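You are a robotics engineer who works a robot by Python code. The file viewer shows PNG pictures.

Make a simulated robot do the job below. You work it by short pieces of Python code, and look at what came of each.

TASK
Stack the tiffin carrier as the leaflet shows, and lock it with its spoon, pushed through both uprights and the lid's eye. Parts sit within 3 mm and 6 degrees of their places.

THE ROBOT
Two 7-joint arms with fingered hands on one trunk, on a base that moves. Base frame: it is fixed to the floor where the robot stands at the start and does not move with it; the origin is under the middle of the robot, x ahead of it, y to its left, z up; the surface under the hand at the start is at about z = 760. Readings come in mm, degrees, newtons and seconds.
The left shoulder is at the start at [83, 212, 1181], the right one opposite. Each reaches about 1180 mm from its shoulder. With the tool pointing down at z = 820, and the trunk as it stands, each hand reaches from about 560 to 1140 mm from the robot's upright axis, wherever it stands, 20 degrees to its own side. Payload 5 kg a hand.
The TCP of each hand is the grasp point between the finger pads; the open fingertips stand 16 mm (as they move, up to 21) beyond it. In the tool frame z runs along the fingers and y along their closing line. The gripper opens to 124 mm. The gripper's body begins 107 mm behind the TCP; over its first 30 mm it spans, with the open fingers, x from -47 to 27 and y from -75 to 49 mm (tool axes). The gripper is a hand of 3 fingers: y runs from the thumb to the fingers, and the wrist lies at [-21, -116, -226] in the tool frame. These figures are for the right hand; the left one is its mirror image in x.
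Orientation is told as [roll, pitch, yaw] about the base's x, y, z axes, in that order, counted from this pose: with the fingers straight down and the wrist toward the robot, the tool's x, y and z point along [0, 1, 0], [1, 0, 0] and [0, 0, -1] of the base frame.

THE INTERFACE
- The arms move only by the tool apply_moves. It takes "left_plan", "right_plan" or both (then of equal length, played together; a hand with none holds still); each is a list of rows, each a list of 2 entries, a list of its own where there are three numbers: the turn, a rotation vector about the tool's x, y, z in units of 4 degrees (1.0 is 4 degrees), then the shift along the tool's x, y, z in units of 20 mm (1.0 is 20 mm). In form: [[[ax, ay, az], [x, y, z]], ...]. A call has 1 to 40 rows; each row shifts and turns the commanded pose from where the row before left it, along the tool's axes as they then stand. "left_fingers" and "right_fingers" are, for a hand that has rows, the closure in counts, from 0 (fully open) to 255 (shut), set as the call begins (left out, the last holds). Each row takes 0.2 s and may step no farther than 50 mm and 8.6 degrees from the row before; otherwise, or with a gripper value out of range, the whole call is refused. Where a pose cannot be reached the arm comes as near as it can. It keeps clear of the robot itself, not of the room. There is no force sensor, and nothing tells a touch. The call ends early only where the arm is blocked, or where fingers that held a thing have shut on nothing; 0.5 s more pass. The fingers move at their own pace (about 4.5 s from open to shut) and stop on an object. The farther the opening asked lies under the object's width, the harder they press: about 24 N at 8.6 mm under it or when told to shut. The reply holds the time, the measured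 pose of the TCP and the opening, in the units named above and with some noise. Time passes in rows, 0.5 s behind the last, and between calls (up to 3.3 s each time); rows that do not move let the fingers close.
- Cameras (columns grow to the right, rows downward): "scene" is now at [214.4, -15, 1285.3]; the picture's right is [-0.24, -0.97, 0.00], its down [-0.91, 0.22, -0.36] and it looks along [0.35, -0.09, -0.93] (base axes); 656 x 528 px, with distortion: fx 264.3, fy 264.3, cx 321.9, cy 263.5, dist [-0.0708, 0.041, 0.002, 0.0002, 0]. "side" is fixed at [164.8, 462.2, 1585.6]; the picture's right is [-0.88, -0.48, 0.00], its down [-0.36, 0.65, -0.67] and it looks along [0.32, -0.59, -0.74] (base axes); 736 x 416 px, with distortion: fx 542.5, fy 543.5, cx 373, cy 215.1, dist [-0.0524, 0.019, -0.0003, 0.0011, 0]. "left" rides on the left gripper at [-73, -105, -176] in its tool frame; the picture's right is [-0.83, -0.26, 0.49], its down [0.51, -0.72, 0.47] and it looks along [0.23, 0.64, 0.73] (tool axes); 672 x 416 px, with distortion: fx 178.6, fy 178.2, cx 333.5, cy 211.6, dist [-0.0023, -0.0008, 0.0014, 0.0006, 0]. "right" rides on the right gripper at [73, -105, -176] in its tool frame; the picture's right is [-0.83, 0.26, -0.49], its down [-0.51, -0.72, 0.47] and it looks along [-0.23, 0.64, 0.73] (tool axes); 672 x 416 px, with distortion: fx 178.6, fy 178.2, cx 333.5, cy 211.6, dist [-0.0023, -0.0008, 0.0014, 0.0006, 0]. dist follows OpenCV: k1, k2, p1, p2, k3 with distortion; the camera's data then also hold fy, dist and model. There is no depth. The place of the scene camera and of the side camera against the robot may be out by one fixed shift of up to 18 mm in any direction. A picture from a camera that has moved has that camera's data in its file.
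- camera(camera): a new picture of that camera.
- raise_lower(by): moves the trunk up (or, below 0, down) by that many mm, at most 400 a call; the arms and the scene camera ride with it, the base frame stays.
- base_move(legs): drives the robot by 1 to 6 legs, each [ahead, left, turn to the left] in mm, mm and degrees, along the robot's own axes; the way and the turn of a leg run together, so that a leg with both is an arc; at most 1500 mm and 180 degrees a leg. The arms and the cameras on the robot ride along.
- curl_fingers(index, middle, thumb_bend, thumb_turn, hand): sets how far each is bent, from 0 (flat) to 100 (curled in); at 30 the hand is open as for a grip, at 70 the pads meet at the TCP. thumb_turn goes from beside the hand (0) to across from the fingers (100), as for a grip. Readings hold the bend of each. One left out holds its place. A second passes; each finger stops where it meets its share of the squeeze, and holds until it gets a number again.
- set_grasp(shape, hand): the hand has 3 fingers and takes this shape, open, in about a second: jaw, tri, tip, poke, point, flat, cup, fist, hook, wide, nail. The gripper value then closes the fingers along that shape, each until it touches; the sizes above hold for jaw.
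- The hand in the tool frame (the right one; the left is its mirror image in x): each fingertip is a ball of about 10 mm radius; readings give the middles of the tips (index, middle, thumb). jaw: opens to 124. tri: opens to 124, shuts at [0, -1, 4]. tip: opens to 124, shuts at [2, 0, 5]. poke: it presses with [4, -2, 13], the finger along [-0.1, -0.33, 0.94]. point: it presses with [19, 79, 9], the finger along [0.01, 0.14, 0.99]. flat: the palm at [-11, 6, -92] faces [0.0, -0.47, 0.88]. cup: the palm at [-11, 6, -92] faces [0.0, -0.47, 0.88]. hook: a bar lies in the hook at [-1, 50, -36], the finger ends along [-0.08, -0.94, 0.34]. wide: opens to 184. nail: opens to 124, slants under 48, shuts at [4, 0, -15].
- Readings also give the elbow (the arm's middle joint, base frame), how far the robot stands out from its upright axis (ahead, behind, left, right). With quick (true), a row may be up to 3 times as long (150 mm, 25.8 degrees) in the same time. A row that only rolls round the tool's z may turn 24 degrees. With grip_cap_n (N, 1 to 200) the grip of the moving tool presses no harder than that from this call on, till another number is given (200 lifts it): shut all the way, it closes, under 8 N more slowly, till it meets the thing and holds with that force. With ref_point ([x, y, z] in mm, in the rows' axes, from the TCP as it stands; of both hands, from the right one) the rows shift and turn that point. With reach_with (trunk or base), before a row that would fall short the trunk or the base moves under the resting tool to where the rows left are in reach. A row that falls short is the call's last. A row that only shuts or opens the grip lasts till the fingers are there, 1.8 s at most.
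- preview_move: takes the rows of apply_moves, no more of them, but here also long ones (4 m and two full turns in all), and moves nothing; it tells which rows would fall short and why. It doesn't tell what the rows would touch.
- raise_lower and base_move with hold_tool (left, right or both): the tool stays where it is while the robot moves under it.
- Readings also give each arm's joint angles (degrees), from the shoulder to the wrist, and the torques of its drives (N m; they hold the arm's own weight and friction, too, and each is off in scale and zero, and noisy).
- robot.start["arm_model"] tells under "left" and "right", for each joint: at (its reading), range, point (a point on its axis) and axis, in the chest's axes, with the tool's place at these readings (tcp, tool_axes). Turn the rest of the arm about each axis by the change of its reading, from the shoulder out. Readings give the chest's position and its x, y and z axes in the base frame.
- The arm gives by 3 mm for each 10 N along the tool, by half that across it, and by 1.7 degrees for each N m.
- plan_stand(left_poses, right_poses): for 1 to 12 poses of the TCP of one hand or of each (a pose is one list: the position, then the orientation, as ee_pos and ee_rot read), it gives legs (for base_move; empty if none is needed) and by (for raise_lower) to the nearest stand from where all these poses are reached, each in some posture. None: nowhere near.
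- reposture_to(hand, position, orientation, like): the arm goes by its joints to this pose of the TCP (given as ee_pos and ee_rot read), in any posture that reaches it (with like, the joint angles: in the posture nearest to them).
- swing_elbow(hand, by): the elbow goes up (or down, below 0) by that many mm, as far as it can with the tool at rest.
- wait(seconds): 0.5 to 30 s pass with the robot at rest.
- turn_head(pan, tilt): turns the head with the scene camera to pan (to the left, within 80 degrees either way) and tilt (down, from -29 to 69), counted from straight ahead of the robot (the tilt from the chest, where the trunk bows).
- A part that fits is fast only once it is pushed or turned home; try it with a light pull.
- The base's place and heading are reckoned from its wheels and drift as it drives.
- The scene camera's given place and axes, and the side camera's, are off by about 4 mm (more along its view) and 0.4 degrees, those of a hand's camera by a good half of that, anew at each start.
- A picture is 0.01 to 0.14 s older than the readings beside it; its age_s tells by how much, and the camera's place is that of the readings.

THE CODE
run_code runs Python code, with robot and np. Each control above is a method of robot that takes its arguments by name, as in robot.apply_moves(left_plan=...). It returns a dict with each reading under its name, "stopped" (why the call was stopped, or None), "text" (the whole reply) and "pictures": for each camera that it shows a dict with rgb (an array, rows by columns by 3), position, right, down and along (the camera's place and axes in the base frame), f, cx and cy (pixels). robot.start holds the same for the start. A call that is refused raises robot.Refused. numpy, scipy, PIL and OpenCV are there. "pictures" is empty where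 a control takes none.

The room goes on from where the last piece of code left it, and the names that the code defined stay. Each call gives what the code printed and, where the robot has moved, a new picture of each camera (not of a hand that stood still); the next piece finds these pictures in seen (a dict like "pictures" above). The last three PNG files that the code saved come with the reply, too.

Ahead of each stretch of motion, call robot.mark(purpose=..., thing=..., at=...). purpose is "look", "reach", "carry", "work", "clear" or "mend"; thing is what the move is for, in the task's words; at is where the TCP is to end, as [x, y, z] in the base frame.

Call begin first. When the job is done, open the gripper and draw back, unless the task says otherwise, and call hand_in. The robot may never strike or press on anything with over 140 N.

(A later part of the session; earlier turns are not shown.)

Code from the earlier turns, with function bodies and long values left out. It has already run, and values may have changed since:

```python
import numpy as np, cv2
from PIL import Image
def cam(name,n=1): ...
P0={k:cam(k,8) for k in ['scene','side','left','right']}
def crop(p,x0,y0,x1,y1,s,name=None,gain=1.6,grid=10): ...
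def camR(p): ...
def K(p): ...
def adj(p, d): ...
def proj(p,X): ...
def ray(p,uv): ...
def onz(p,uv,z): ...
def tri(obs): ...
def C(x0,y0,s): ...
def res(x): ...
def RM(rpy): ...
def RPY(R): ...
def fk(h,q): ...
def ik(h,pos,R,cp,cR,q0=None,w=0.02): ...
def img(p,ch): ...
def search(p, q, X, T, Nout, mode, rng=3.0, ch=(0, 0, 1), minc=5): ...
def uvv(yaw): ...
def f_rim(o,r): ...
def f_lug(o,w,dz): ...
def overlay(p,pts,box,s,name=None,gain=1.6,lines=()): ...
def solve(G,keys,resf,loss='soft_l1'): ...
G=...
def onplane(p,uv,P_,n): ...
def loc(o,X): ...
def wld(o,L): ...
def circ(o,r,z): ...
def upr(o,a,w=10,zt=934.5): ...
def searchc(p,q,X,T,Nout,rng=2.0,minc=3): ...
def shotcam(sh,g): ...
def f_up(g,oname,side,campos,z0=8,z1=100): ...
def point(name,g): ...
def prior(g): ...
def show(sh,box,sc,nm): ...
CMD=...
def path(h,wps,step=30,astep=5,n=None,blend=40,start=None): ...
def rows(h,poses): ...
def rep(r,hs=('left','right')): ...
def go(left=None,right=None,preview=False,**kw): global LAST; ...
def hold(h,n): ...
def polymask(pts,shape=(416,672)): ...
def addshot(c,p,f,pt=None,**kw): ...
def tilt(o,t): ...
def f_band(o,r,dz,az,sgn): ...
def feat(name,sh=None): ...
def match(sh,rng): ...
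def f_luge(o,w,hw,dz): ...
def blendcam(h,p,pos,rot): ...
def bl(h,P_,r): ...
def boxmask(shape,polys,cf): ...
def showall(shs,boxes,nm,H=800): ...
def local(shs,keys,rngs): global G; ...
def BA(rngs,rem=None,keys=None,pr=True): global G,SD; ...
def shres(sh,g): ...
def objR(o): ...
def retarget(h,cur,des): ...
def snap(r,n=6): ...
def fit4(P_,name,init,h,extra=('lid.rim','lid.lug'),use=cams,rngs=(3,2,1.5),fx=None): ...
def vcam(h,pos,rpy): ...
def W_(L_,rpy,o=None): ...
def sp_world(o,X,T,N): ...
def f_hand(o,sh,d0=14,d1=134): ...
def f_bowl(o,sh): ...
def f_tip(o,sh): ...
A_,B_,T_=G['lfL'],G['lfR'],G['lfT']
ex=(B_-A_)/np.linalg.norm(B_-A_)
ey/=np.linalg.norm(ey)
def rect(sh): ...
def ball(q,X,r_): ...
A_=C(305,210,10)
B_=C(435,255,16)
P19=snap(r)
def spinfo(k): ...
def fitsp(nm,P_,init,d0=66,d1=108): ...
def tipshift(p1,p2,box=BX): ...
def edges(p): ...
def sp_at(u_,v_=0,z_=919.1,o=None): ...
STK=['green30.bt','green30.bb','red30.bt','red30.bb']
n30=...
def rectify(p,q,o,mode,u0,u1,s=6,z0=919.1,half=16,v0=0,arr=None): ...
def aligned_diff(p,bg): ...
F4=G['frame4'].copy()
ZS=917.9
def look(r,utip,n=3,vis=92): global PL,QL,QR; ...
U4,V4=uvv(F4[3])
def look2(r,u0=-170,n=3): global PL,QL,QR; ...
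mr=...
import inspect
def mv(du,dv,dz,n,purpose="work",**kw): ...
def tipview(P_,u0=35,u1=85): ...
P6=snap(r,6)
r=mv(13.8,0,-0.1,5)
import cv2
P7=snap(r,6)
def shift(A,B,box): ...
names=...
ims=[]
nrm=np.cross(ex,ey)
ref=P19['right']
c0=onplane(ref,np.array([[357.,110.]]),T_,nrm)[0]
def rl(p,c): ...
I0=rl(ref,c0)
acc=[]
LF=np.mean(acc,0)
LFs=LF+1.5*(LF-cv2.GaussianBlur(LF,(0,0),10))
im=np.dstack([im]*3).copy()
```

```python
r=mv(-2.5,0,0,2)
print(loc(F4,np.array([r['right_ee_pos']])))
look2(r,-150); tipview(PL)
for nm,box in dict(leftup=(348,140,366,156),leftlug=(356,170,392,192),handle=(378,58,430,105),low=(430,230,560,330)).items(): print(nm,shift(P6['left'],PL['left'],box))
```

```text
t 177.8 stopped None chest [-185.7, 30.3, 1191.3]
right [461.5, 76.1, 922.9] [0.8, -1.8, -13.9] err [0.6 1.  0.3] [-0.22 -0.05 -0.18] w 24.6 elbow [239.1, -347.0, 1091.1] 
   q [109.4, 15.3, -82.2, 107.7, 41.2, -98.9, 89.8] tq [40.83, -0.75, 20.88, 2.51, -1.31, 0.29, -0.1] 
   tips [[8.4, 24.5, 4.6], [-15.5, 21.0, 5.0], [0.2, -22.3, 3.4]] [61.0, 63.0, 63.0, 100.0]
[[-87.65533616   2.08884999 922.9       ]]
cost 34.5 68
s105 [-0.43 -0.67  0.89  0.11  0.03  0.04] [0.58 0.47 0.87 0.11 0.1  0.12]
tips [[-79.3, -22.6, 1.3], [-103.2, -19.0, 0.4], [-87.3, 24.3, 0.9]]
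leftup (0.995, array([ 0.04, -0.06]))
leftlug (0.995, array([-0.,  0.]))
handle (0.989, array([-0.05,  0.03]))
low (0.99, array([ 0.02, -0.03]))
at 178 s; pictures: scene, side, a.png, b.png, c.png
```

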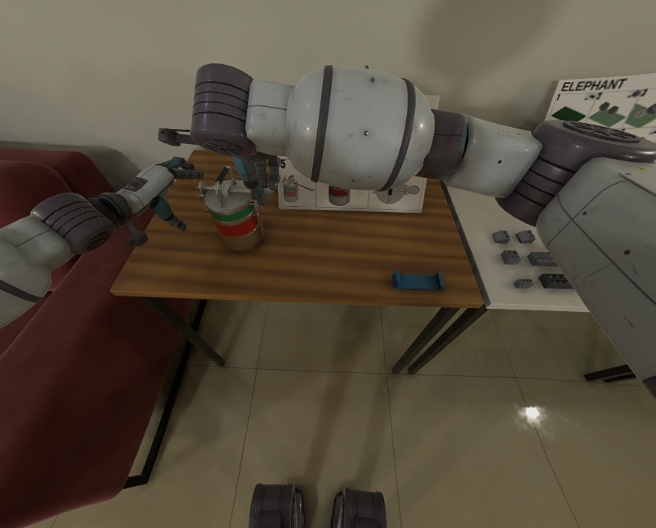

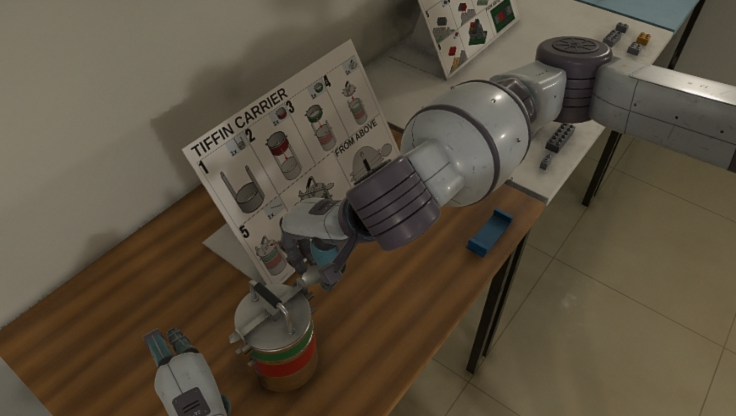

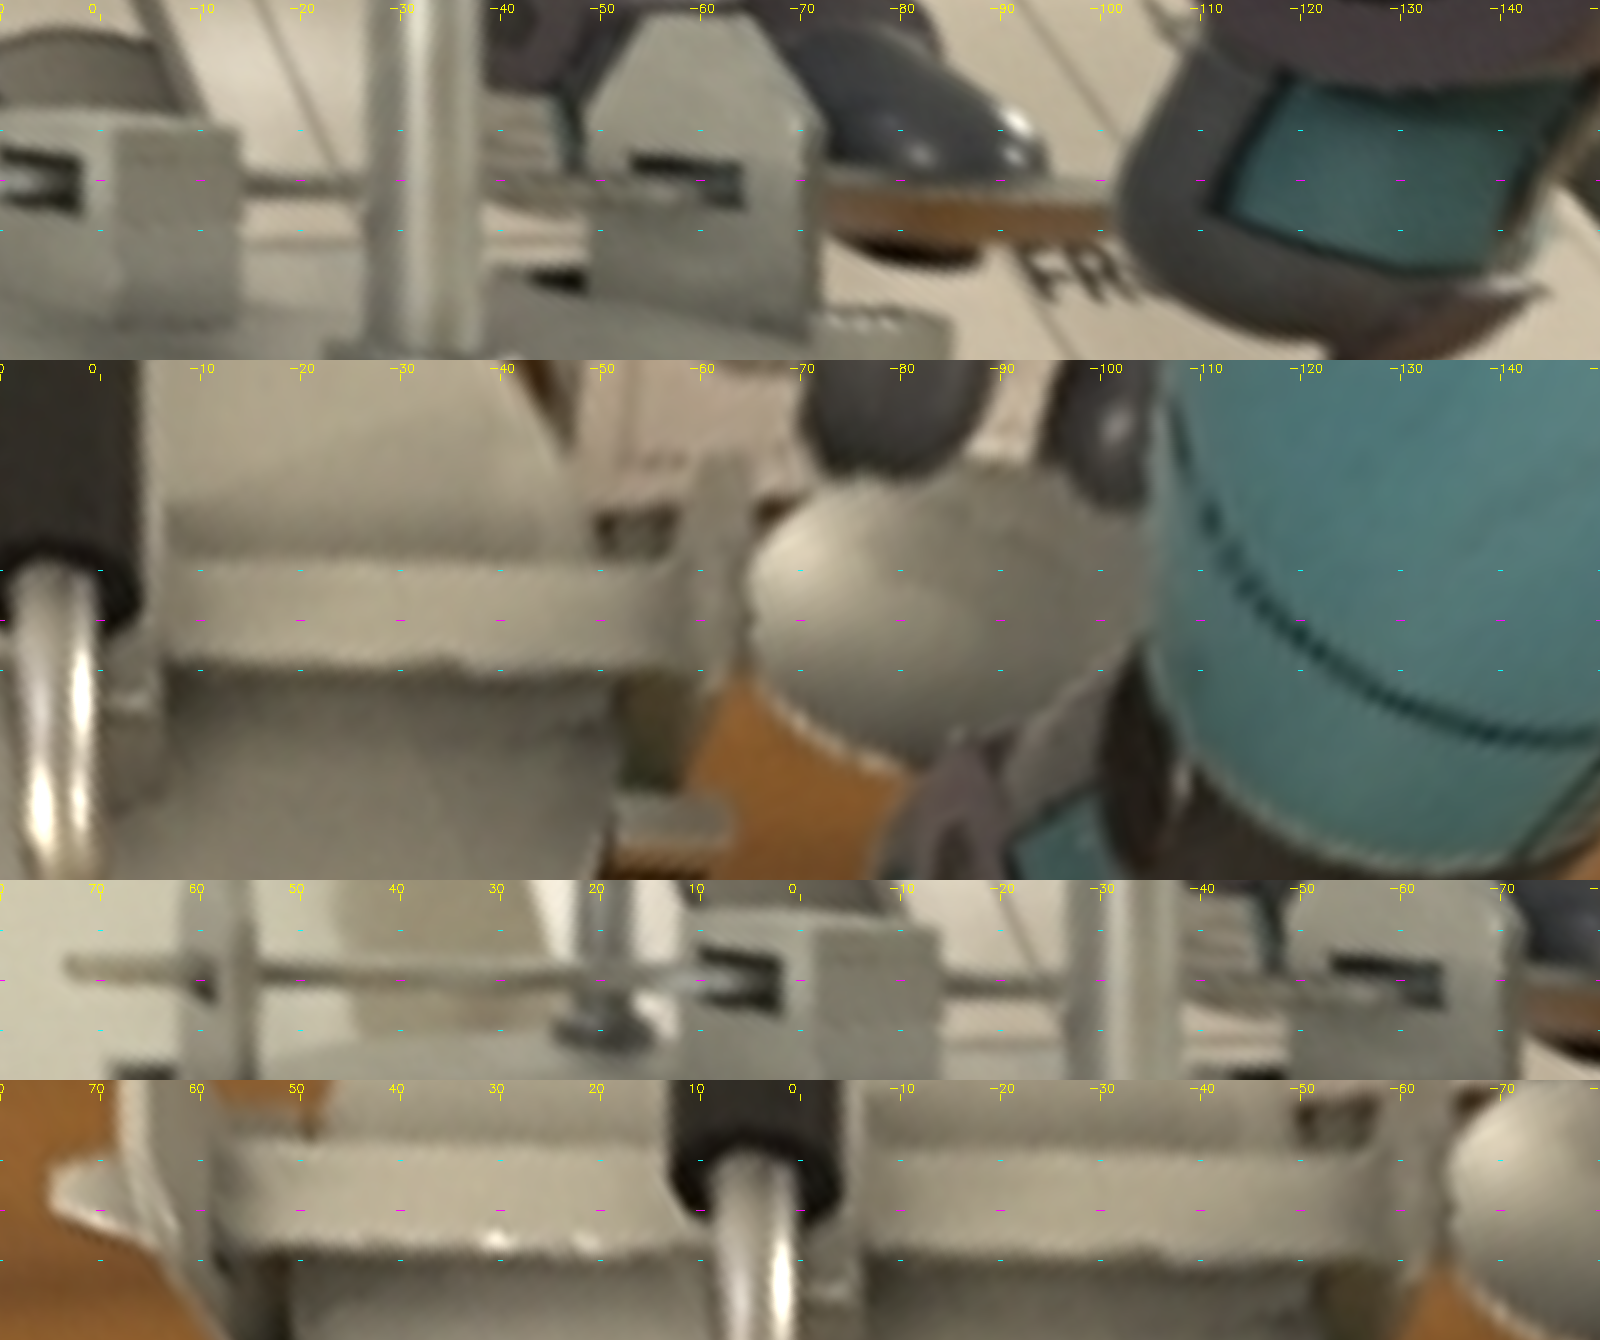

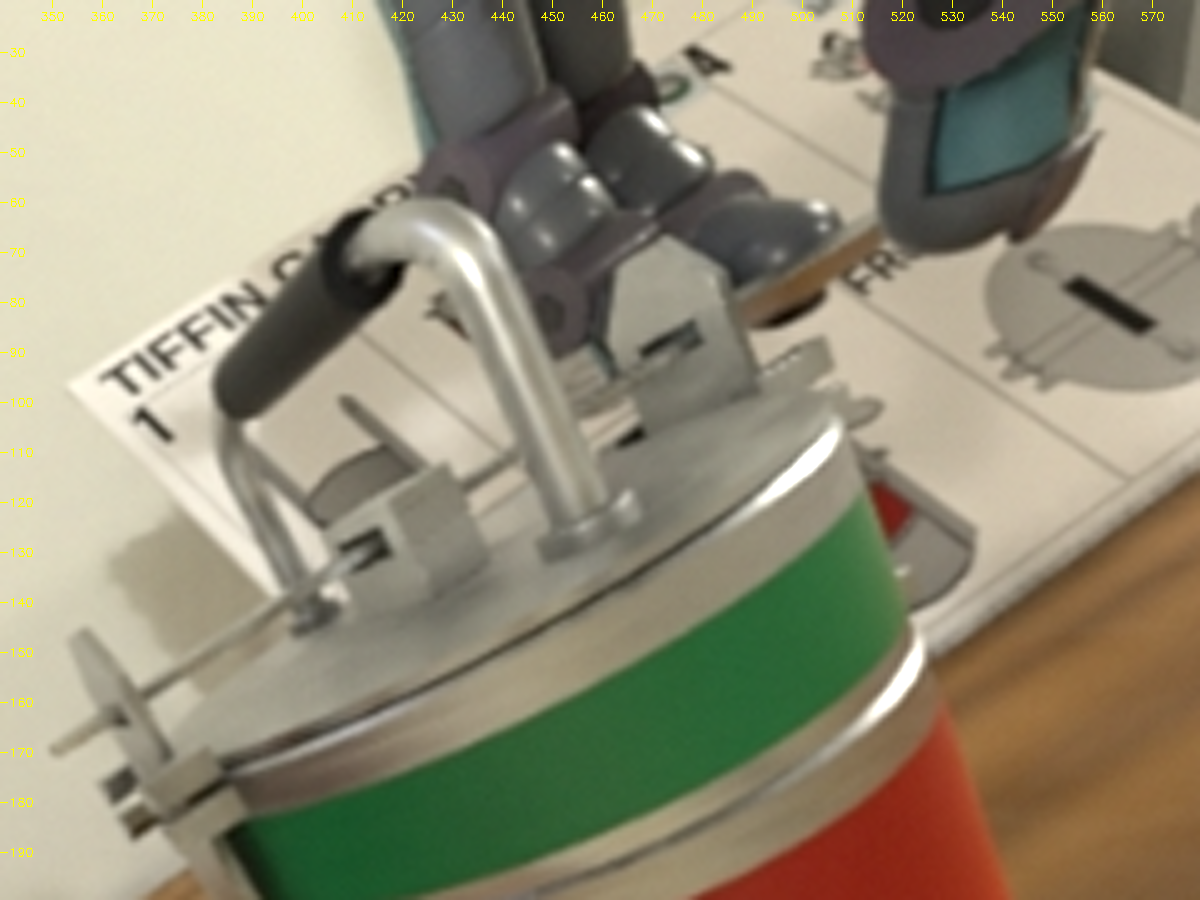

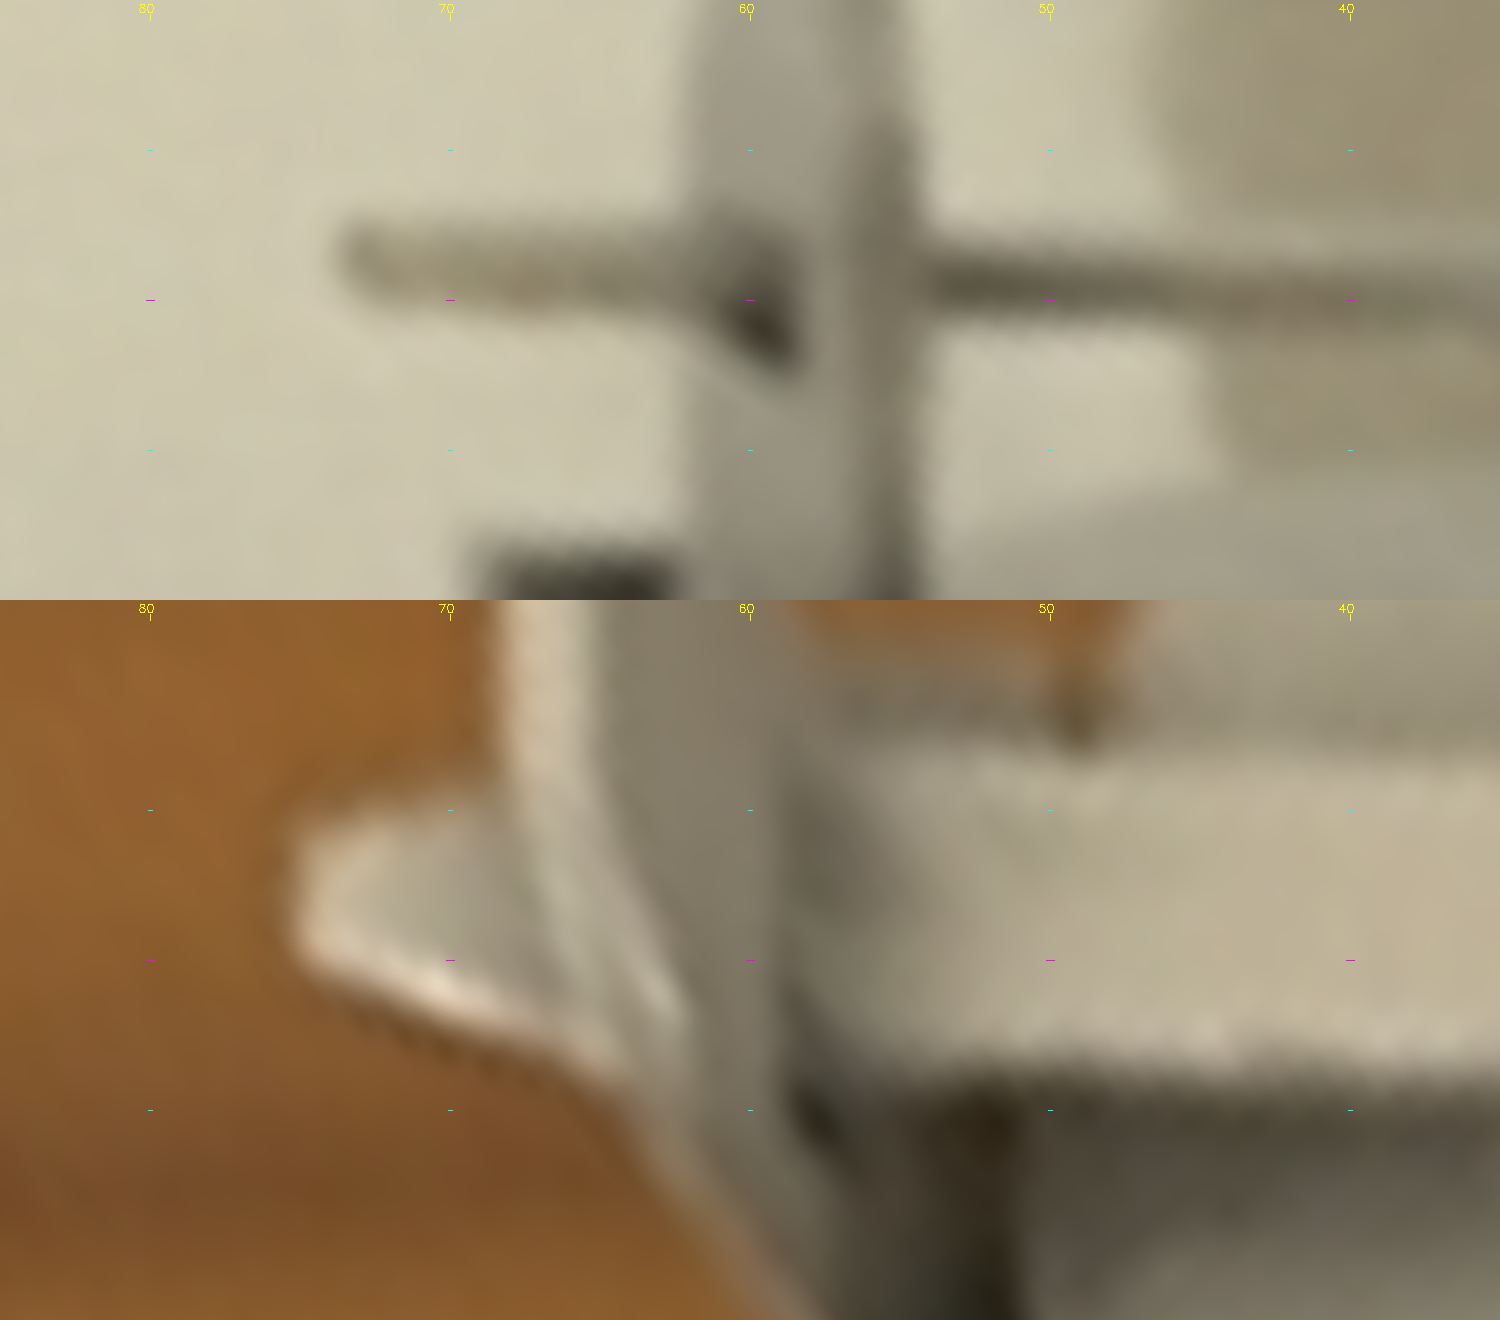

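```python
robot.mark(purpose="clear",thing="spoon",at=[float(x) for x in CMD['right'][0]])
r=go(right=hold('right',1),right_fingers=150)
look2(r,-150); tipview(PL)
for nm,box in dict(leftup=(348,140,366,156),leftlug=(356,170,392,192),handle=(378,58,430,105),low=(430,230,560,330)).items(): print(nm,shift(P6['left'],PL['left'],box))
```

```text
t 179.8 stopped None chest [-185.7, 30.3, 1191.3]
right [461.5, 76.2, 922.7] [0.8, -1.8, -13.9] err [0.6 1.1 0.1] [-0.22 -0.05 -0.18] w 50.2 elbow [239.1, -347.0, 1091.1] 
   q [109.4, 15.3, -82.2, 107.7, 41.2, -98.9, 89.9] tq [41.81, -0.44, 20.76, 2.51, -1.3, 0.21, -0.06] 
   tips [[8.0, 35.2, 4.3], [-15.8, 34.7, 5.0], [-0.1, -35.9, 3.9]] [53.0, 54.0, 55.0, 100.0]
cost 31.5 65
s106 [-0.21 -0.77  0.9   0.09  0.02  0.04] [0.57 0.47 0.87 0.11 0.1  0.12]
tips [[-79.6, -33.2, 1.7], [-103.4, -32.7, 0.7], [-87.5, 37.9, -0.2]]
leftup (0.996, array([ 0.04, -0.05]))
leftlug (0.998, array([-0.01,  0.06]))
handle (0.989, array([-0.04,  0.  ]))
low (0.999, array([ 0.07, -0.  ]))
at 180 s; pictures: scene, right, side, a.png, b.png, c.png
```

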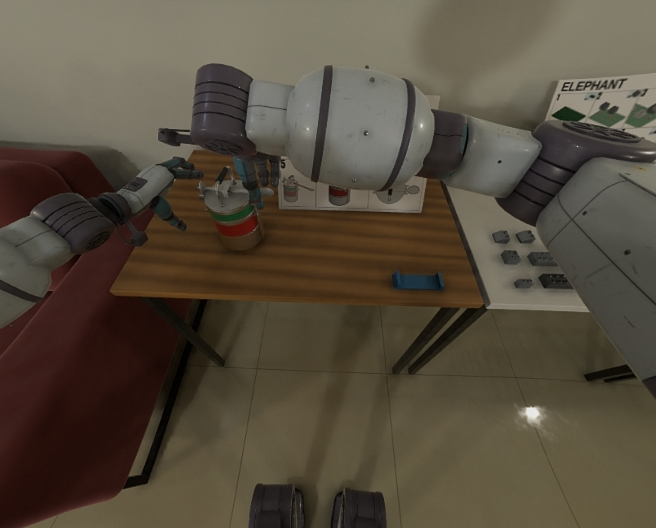

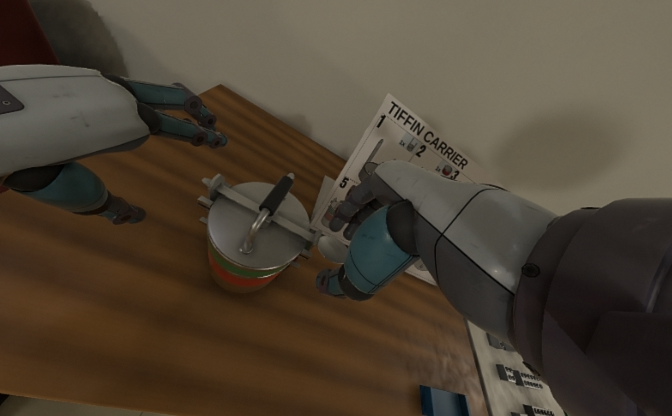

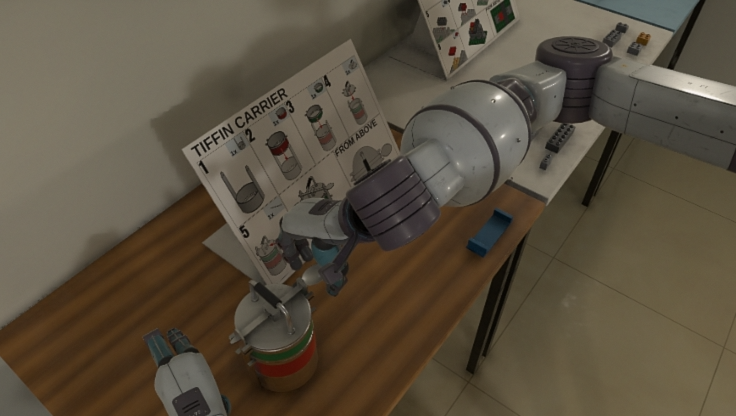

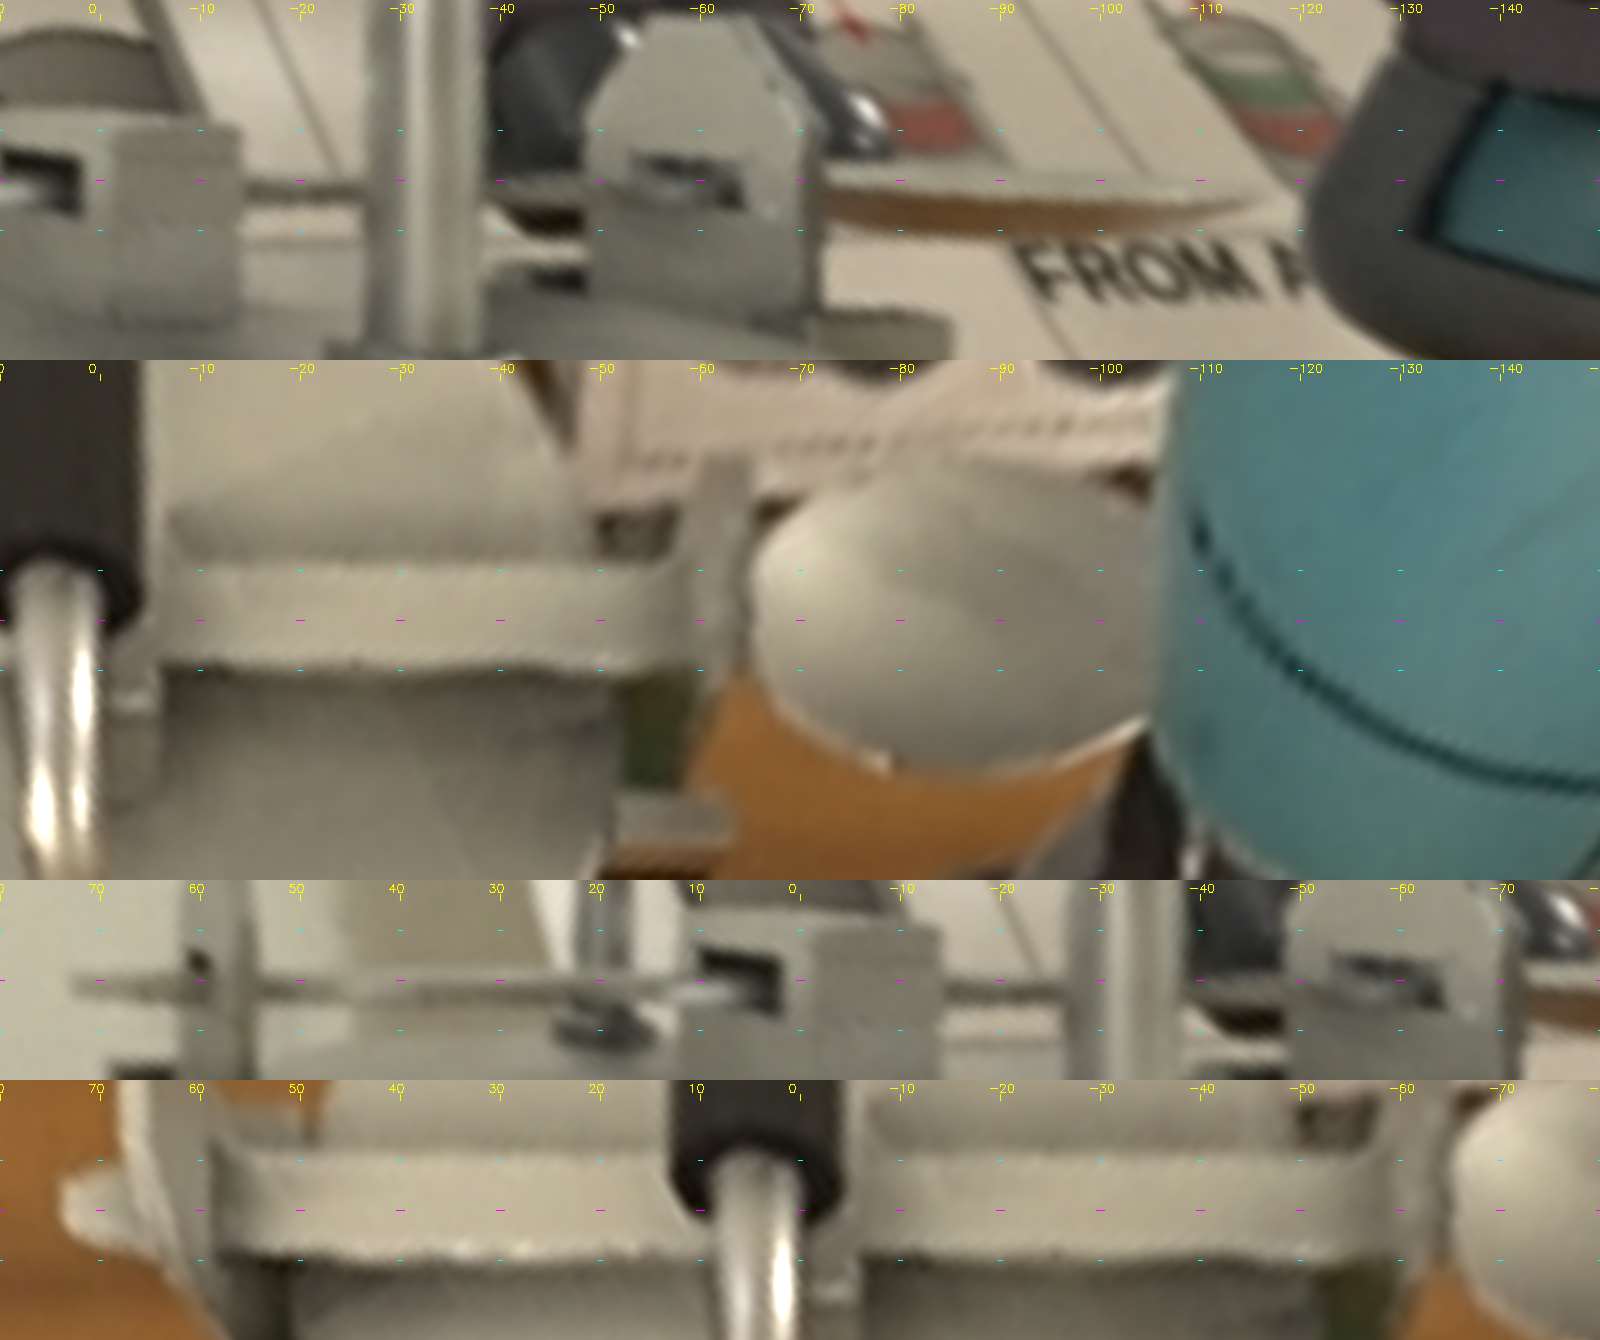

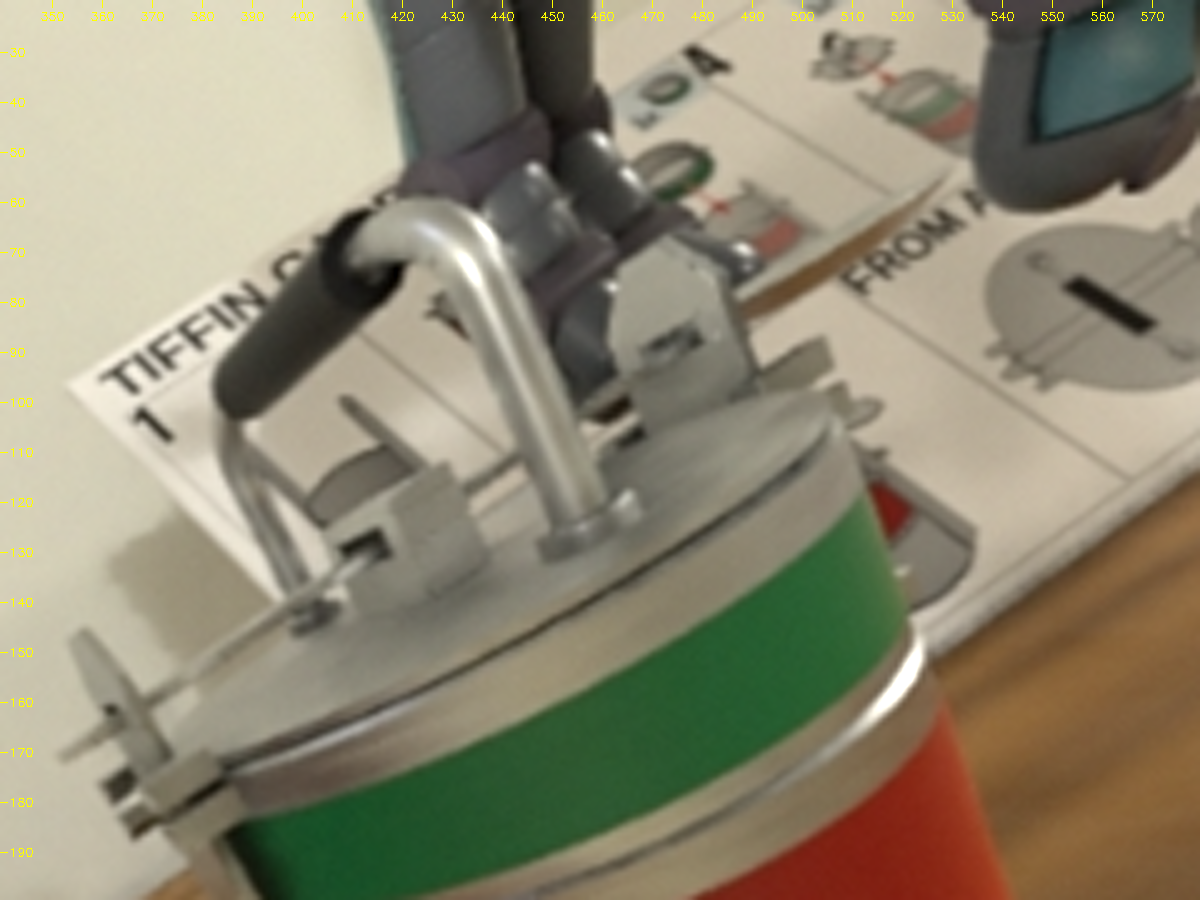

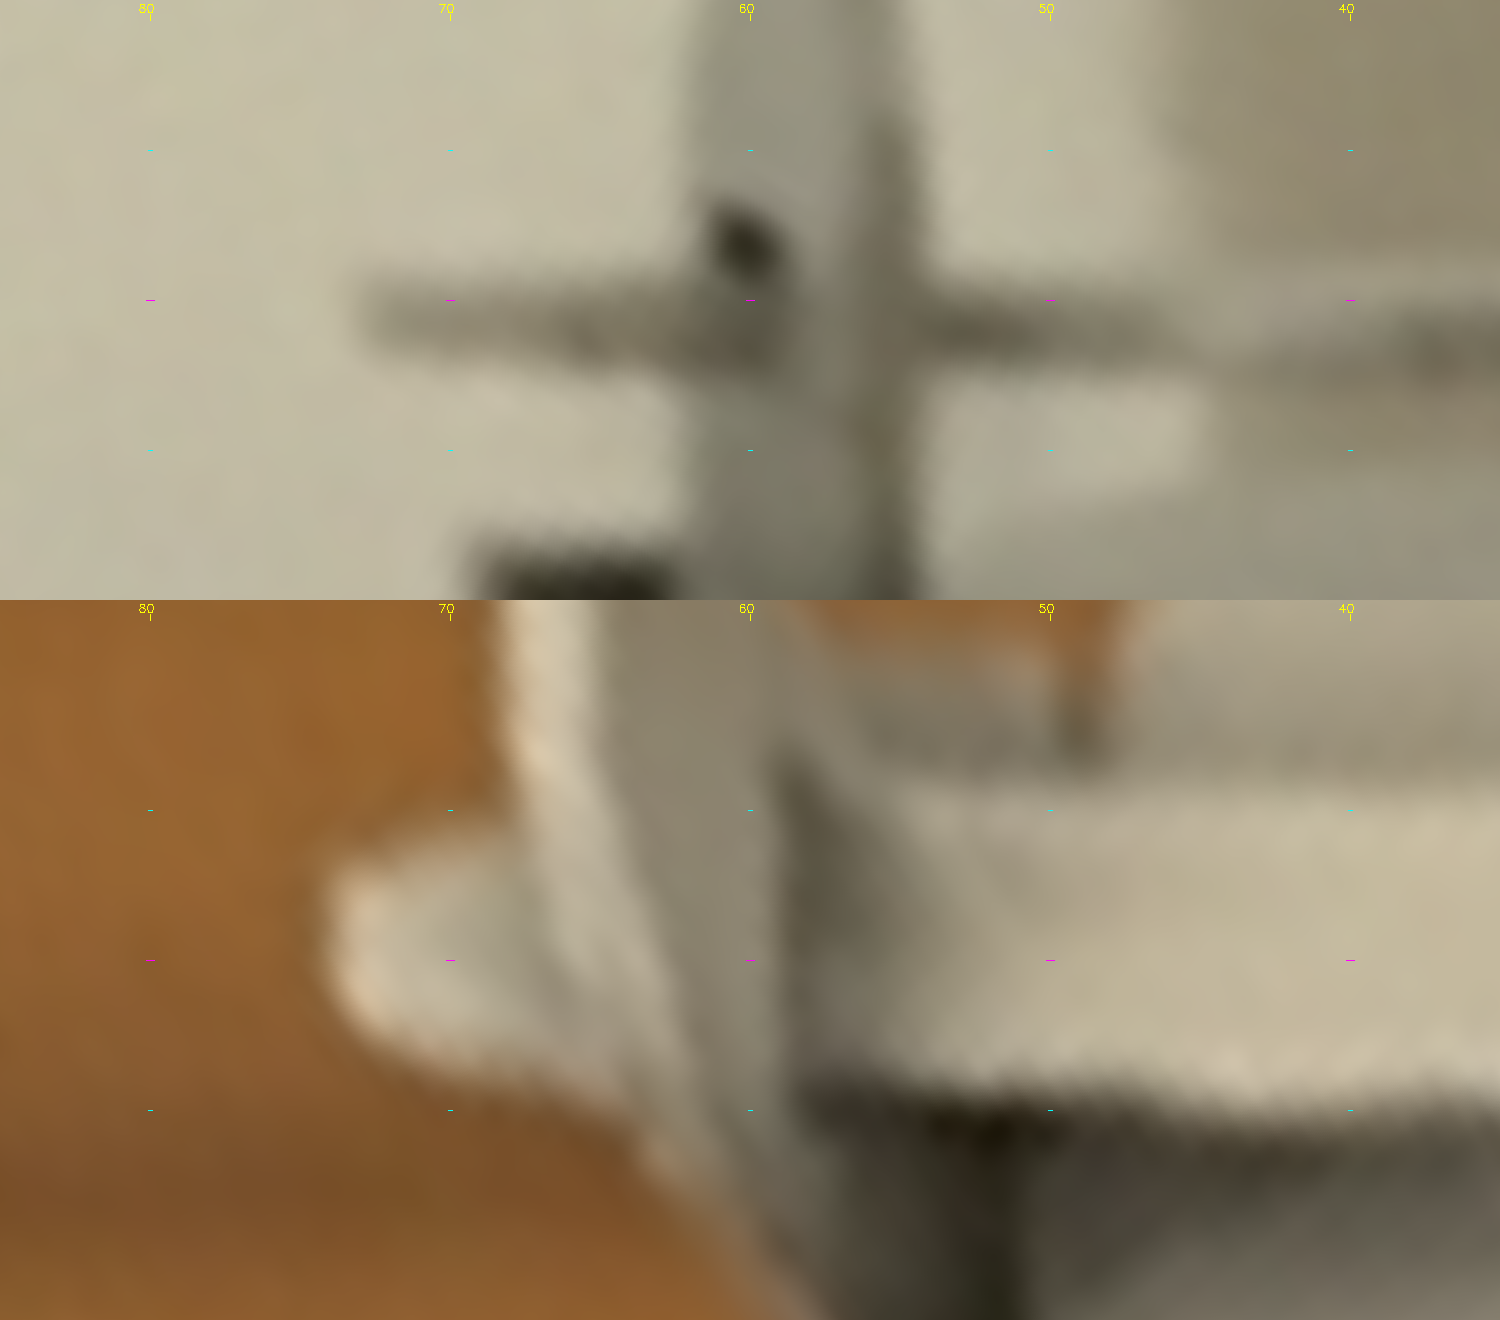

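```python
pR=CMD['right'][0];eR=list(RPY(CMD['right'][1]));pL=CMD['left'][0];eL=list(RPY(CMD['left'][1]))
wR=[list(pR-12*U4+[0,0,50])+eR,list(pR-90*U4+15*V4+[0,0,120])+eR]
wL=[list(pL+30*U4+[0,0,20])+eL,list(pL+70*U4+10*V4+[0,0,100])+eL]
PR_=path('right',wR,n=10);PL_=path('left',wL,n=10)
print(wR,wL)
go(left=PL_,right=PR_,preview=True)
print(r['left_ee_pos'],r['left_ee_rot'],[ (k,r[k]) for k in r if 'elbow' in k])
```

```text
[[np.float64(458.0979672770858), np.float64(63.41996006139565), np.float64(972.5590331205989), np.float64(1.000440244213217), np.float64(-1.6997410057773783), np.float64(-13.729677797694931)], [np.float64(425.0513550840028), np.float64(-8.808299107436465), np.float64(1042.559033120599), np.float64(1.000440244213217), np.float64(-1.6997410057773783), np.float64(-13.729677797694931)]] [[np.float64(553.1701850417667), np.float64(314.51382964824637), np.float64(870.0000000000001), np.float64(0.0), np.float64(-35.00000000000001), np.float64(-24.999999999999996)], [np.float64(552.928219684415), np.float64(355.74417590880836), np.float64(950.0000000000001), np.float64(0.0), np.float64(-35.00000000000001), np.float64(-24.999999999999996)]]
every row is in reach
left fingertips at the last pose, as now bent (base frame): [[605.0, 323.0, 987.0], [617.0, 344.0, 987.0], [501.0, 380.0, 906.0]]
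right fingertips at the last pose, as now bent (base frame): [[462.0, -8.0, 1039.0], [456.0, -31.0, 1038.0], [391.0, 1.0, 1037.0]]
[546.4, 283.8, 850.2] [-0.3, -35.0, -25.0] [('left_elbow', [-8.6, 654.9, 982.9]), ('right_elbow', [239.1, -347.0, 1091.1])]
at 182 s; pictures: scene, side
```

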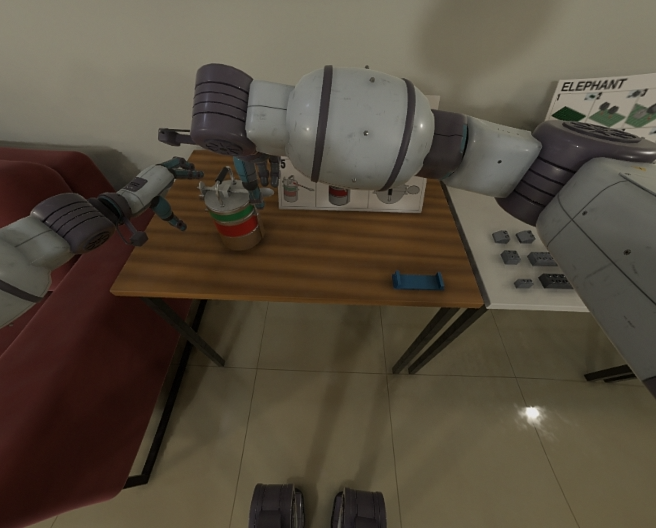

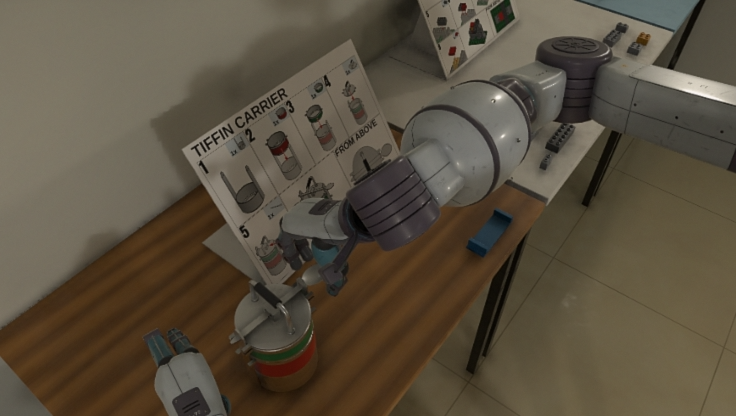

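```python
PB=PL
robot.mark(purpose="clear",thing="tiffin carrier",at=[float(x) for x in wR[-1][:3]])
r=go(left=PL_,right=PR_,right_fingers=0)
PE=snap(r,5)
a=addshot('right',PE['right'],list(STK),mask=mr);G[a['k']]=G[n30[0]['k']].copy()
local([a],[],[3,1.5]);QR=shotcam(a,G)
Image.fromarray(rectify(PE['right'],QR,F4,'top',-125,90,7,z0=ZS-1,half=70)).save('a.png')
crop(PE['side'],215,250,345,400,8,'b.png',gain=1.5)
Image.fromarray(np.clip(PE['left']['f32']*1.8,0,255).astype(np.uint8)).resize((1680,1040),Image.LANCZOS).save('c.png')
for nm,box in dict(tip=(222,330,240,348),lid=(240,290,300,350),body=(250,350,320,395)).items(): print(nm,shift(PB['side'],PE['side'],box))
```

```text
t 184.8 stopped None chest [-185.3, 30.0, 1189.5]
left [553.4, 355.0, 950.0] [-0.3, -35.0, -25.0] err [ 0.5 -0.7 -0. ] [-0.22  0.1  -0.17] w 116.2 elbow [-17.4, 698.2, 1117.6] 
   q [38.2, 83.4, -16.5, 114.5, 40.5, -15.8, 42.1] tq [22.58, 39.98, 21.59, 1.49, -0.11, 2.2, 0.62] 
   tips [[-7.5, 70.2, 3.5], [16.2, 72.1, 5.0], [-0.2, -72.9, 1.9]] [31.0, 30.0, 35.0, 97.0]
right [426.1, -8.5, 1043.3] [1.1, -1.6, -13.9] err [1.  0.3 0.7] [ 0.12  0.07 -0.17] w 117.4 elbow [207.7, -427.6, 1170.7] 
   q [119.3, 25.7, -76.8, 117.3, 54.5, -102.3, 88.1] tq [39.27, 0.54, 19.94, -0.44, -1.27, 0.14, -0.12] 
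   tips [[8.5, 70.5, 4.4], [-15.5, 71.4, 4.9], [-0.5, -71.8, 1.4]] [30.0, 30.0, 33.0, 97.0]
cost 29.5 58
s107 [ 0.36  0.01  0.2   0.02  0.11 -0.02] [0.83 0.6  0.88 0.1  0.1  0.11]
tip (0.992, array([-0.11,  0.2 ]))
lid (0.964, array([-0.04,  0.07]))
body (0.79, array([ 0.04, -0.49]))
at 186 s; pictures: scene, right, left, side, a.png, b.png, c.png
```

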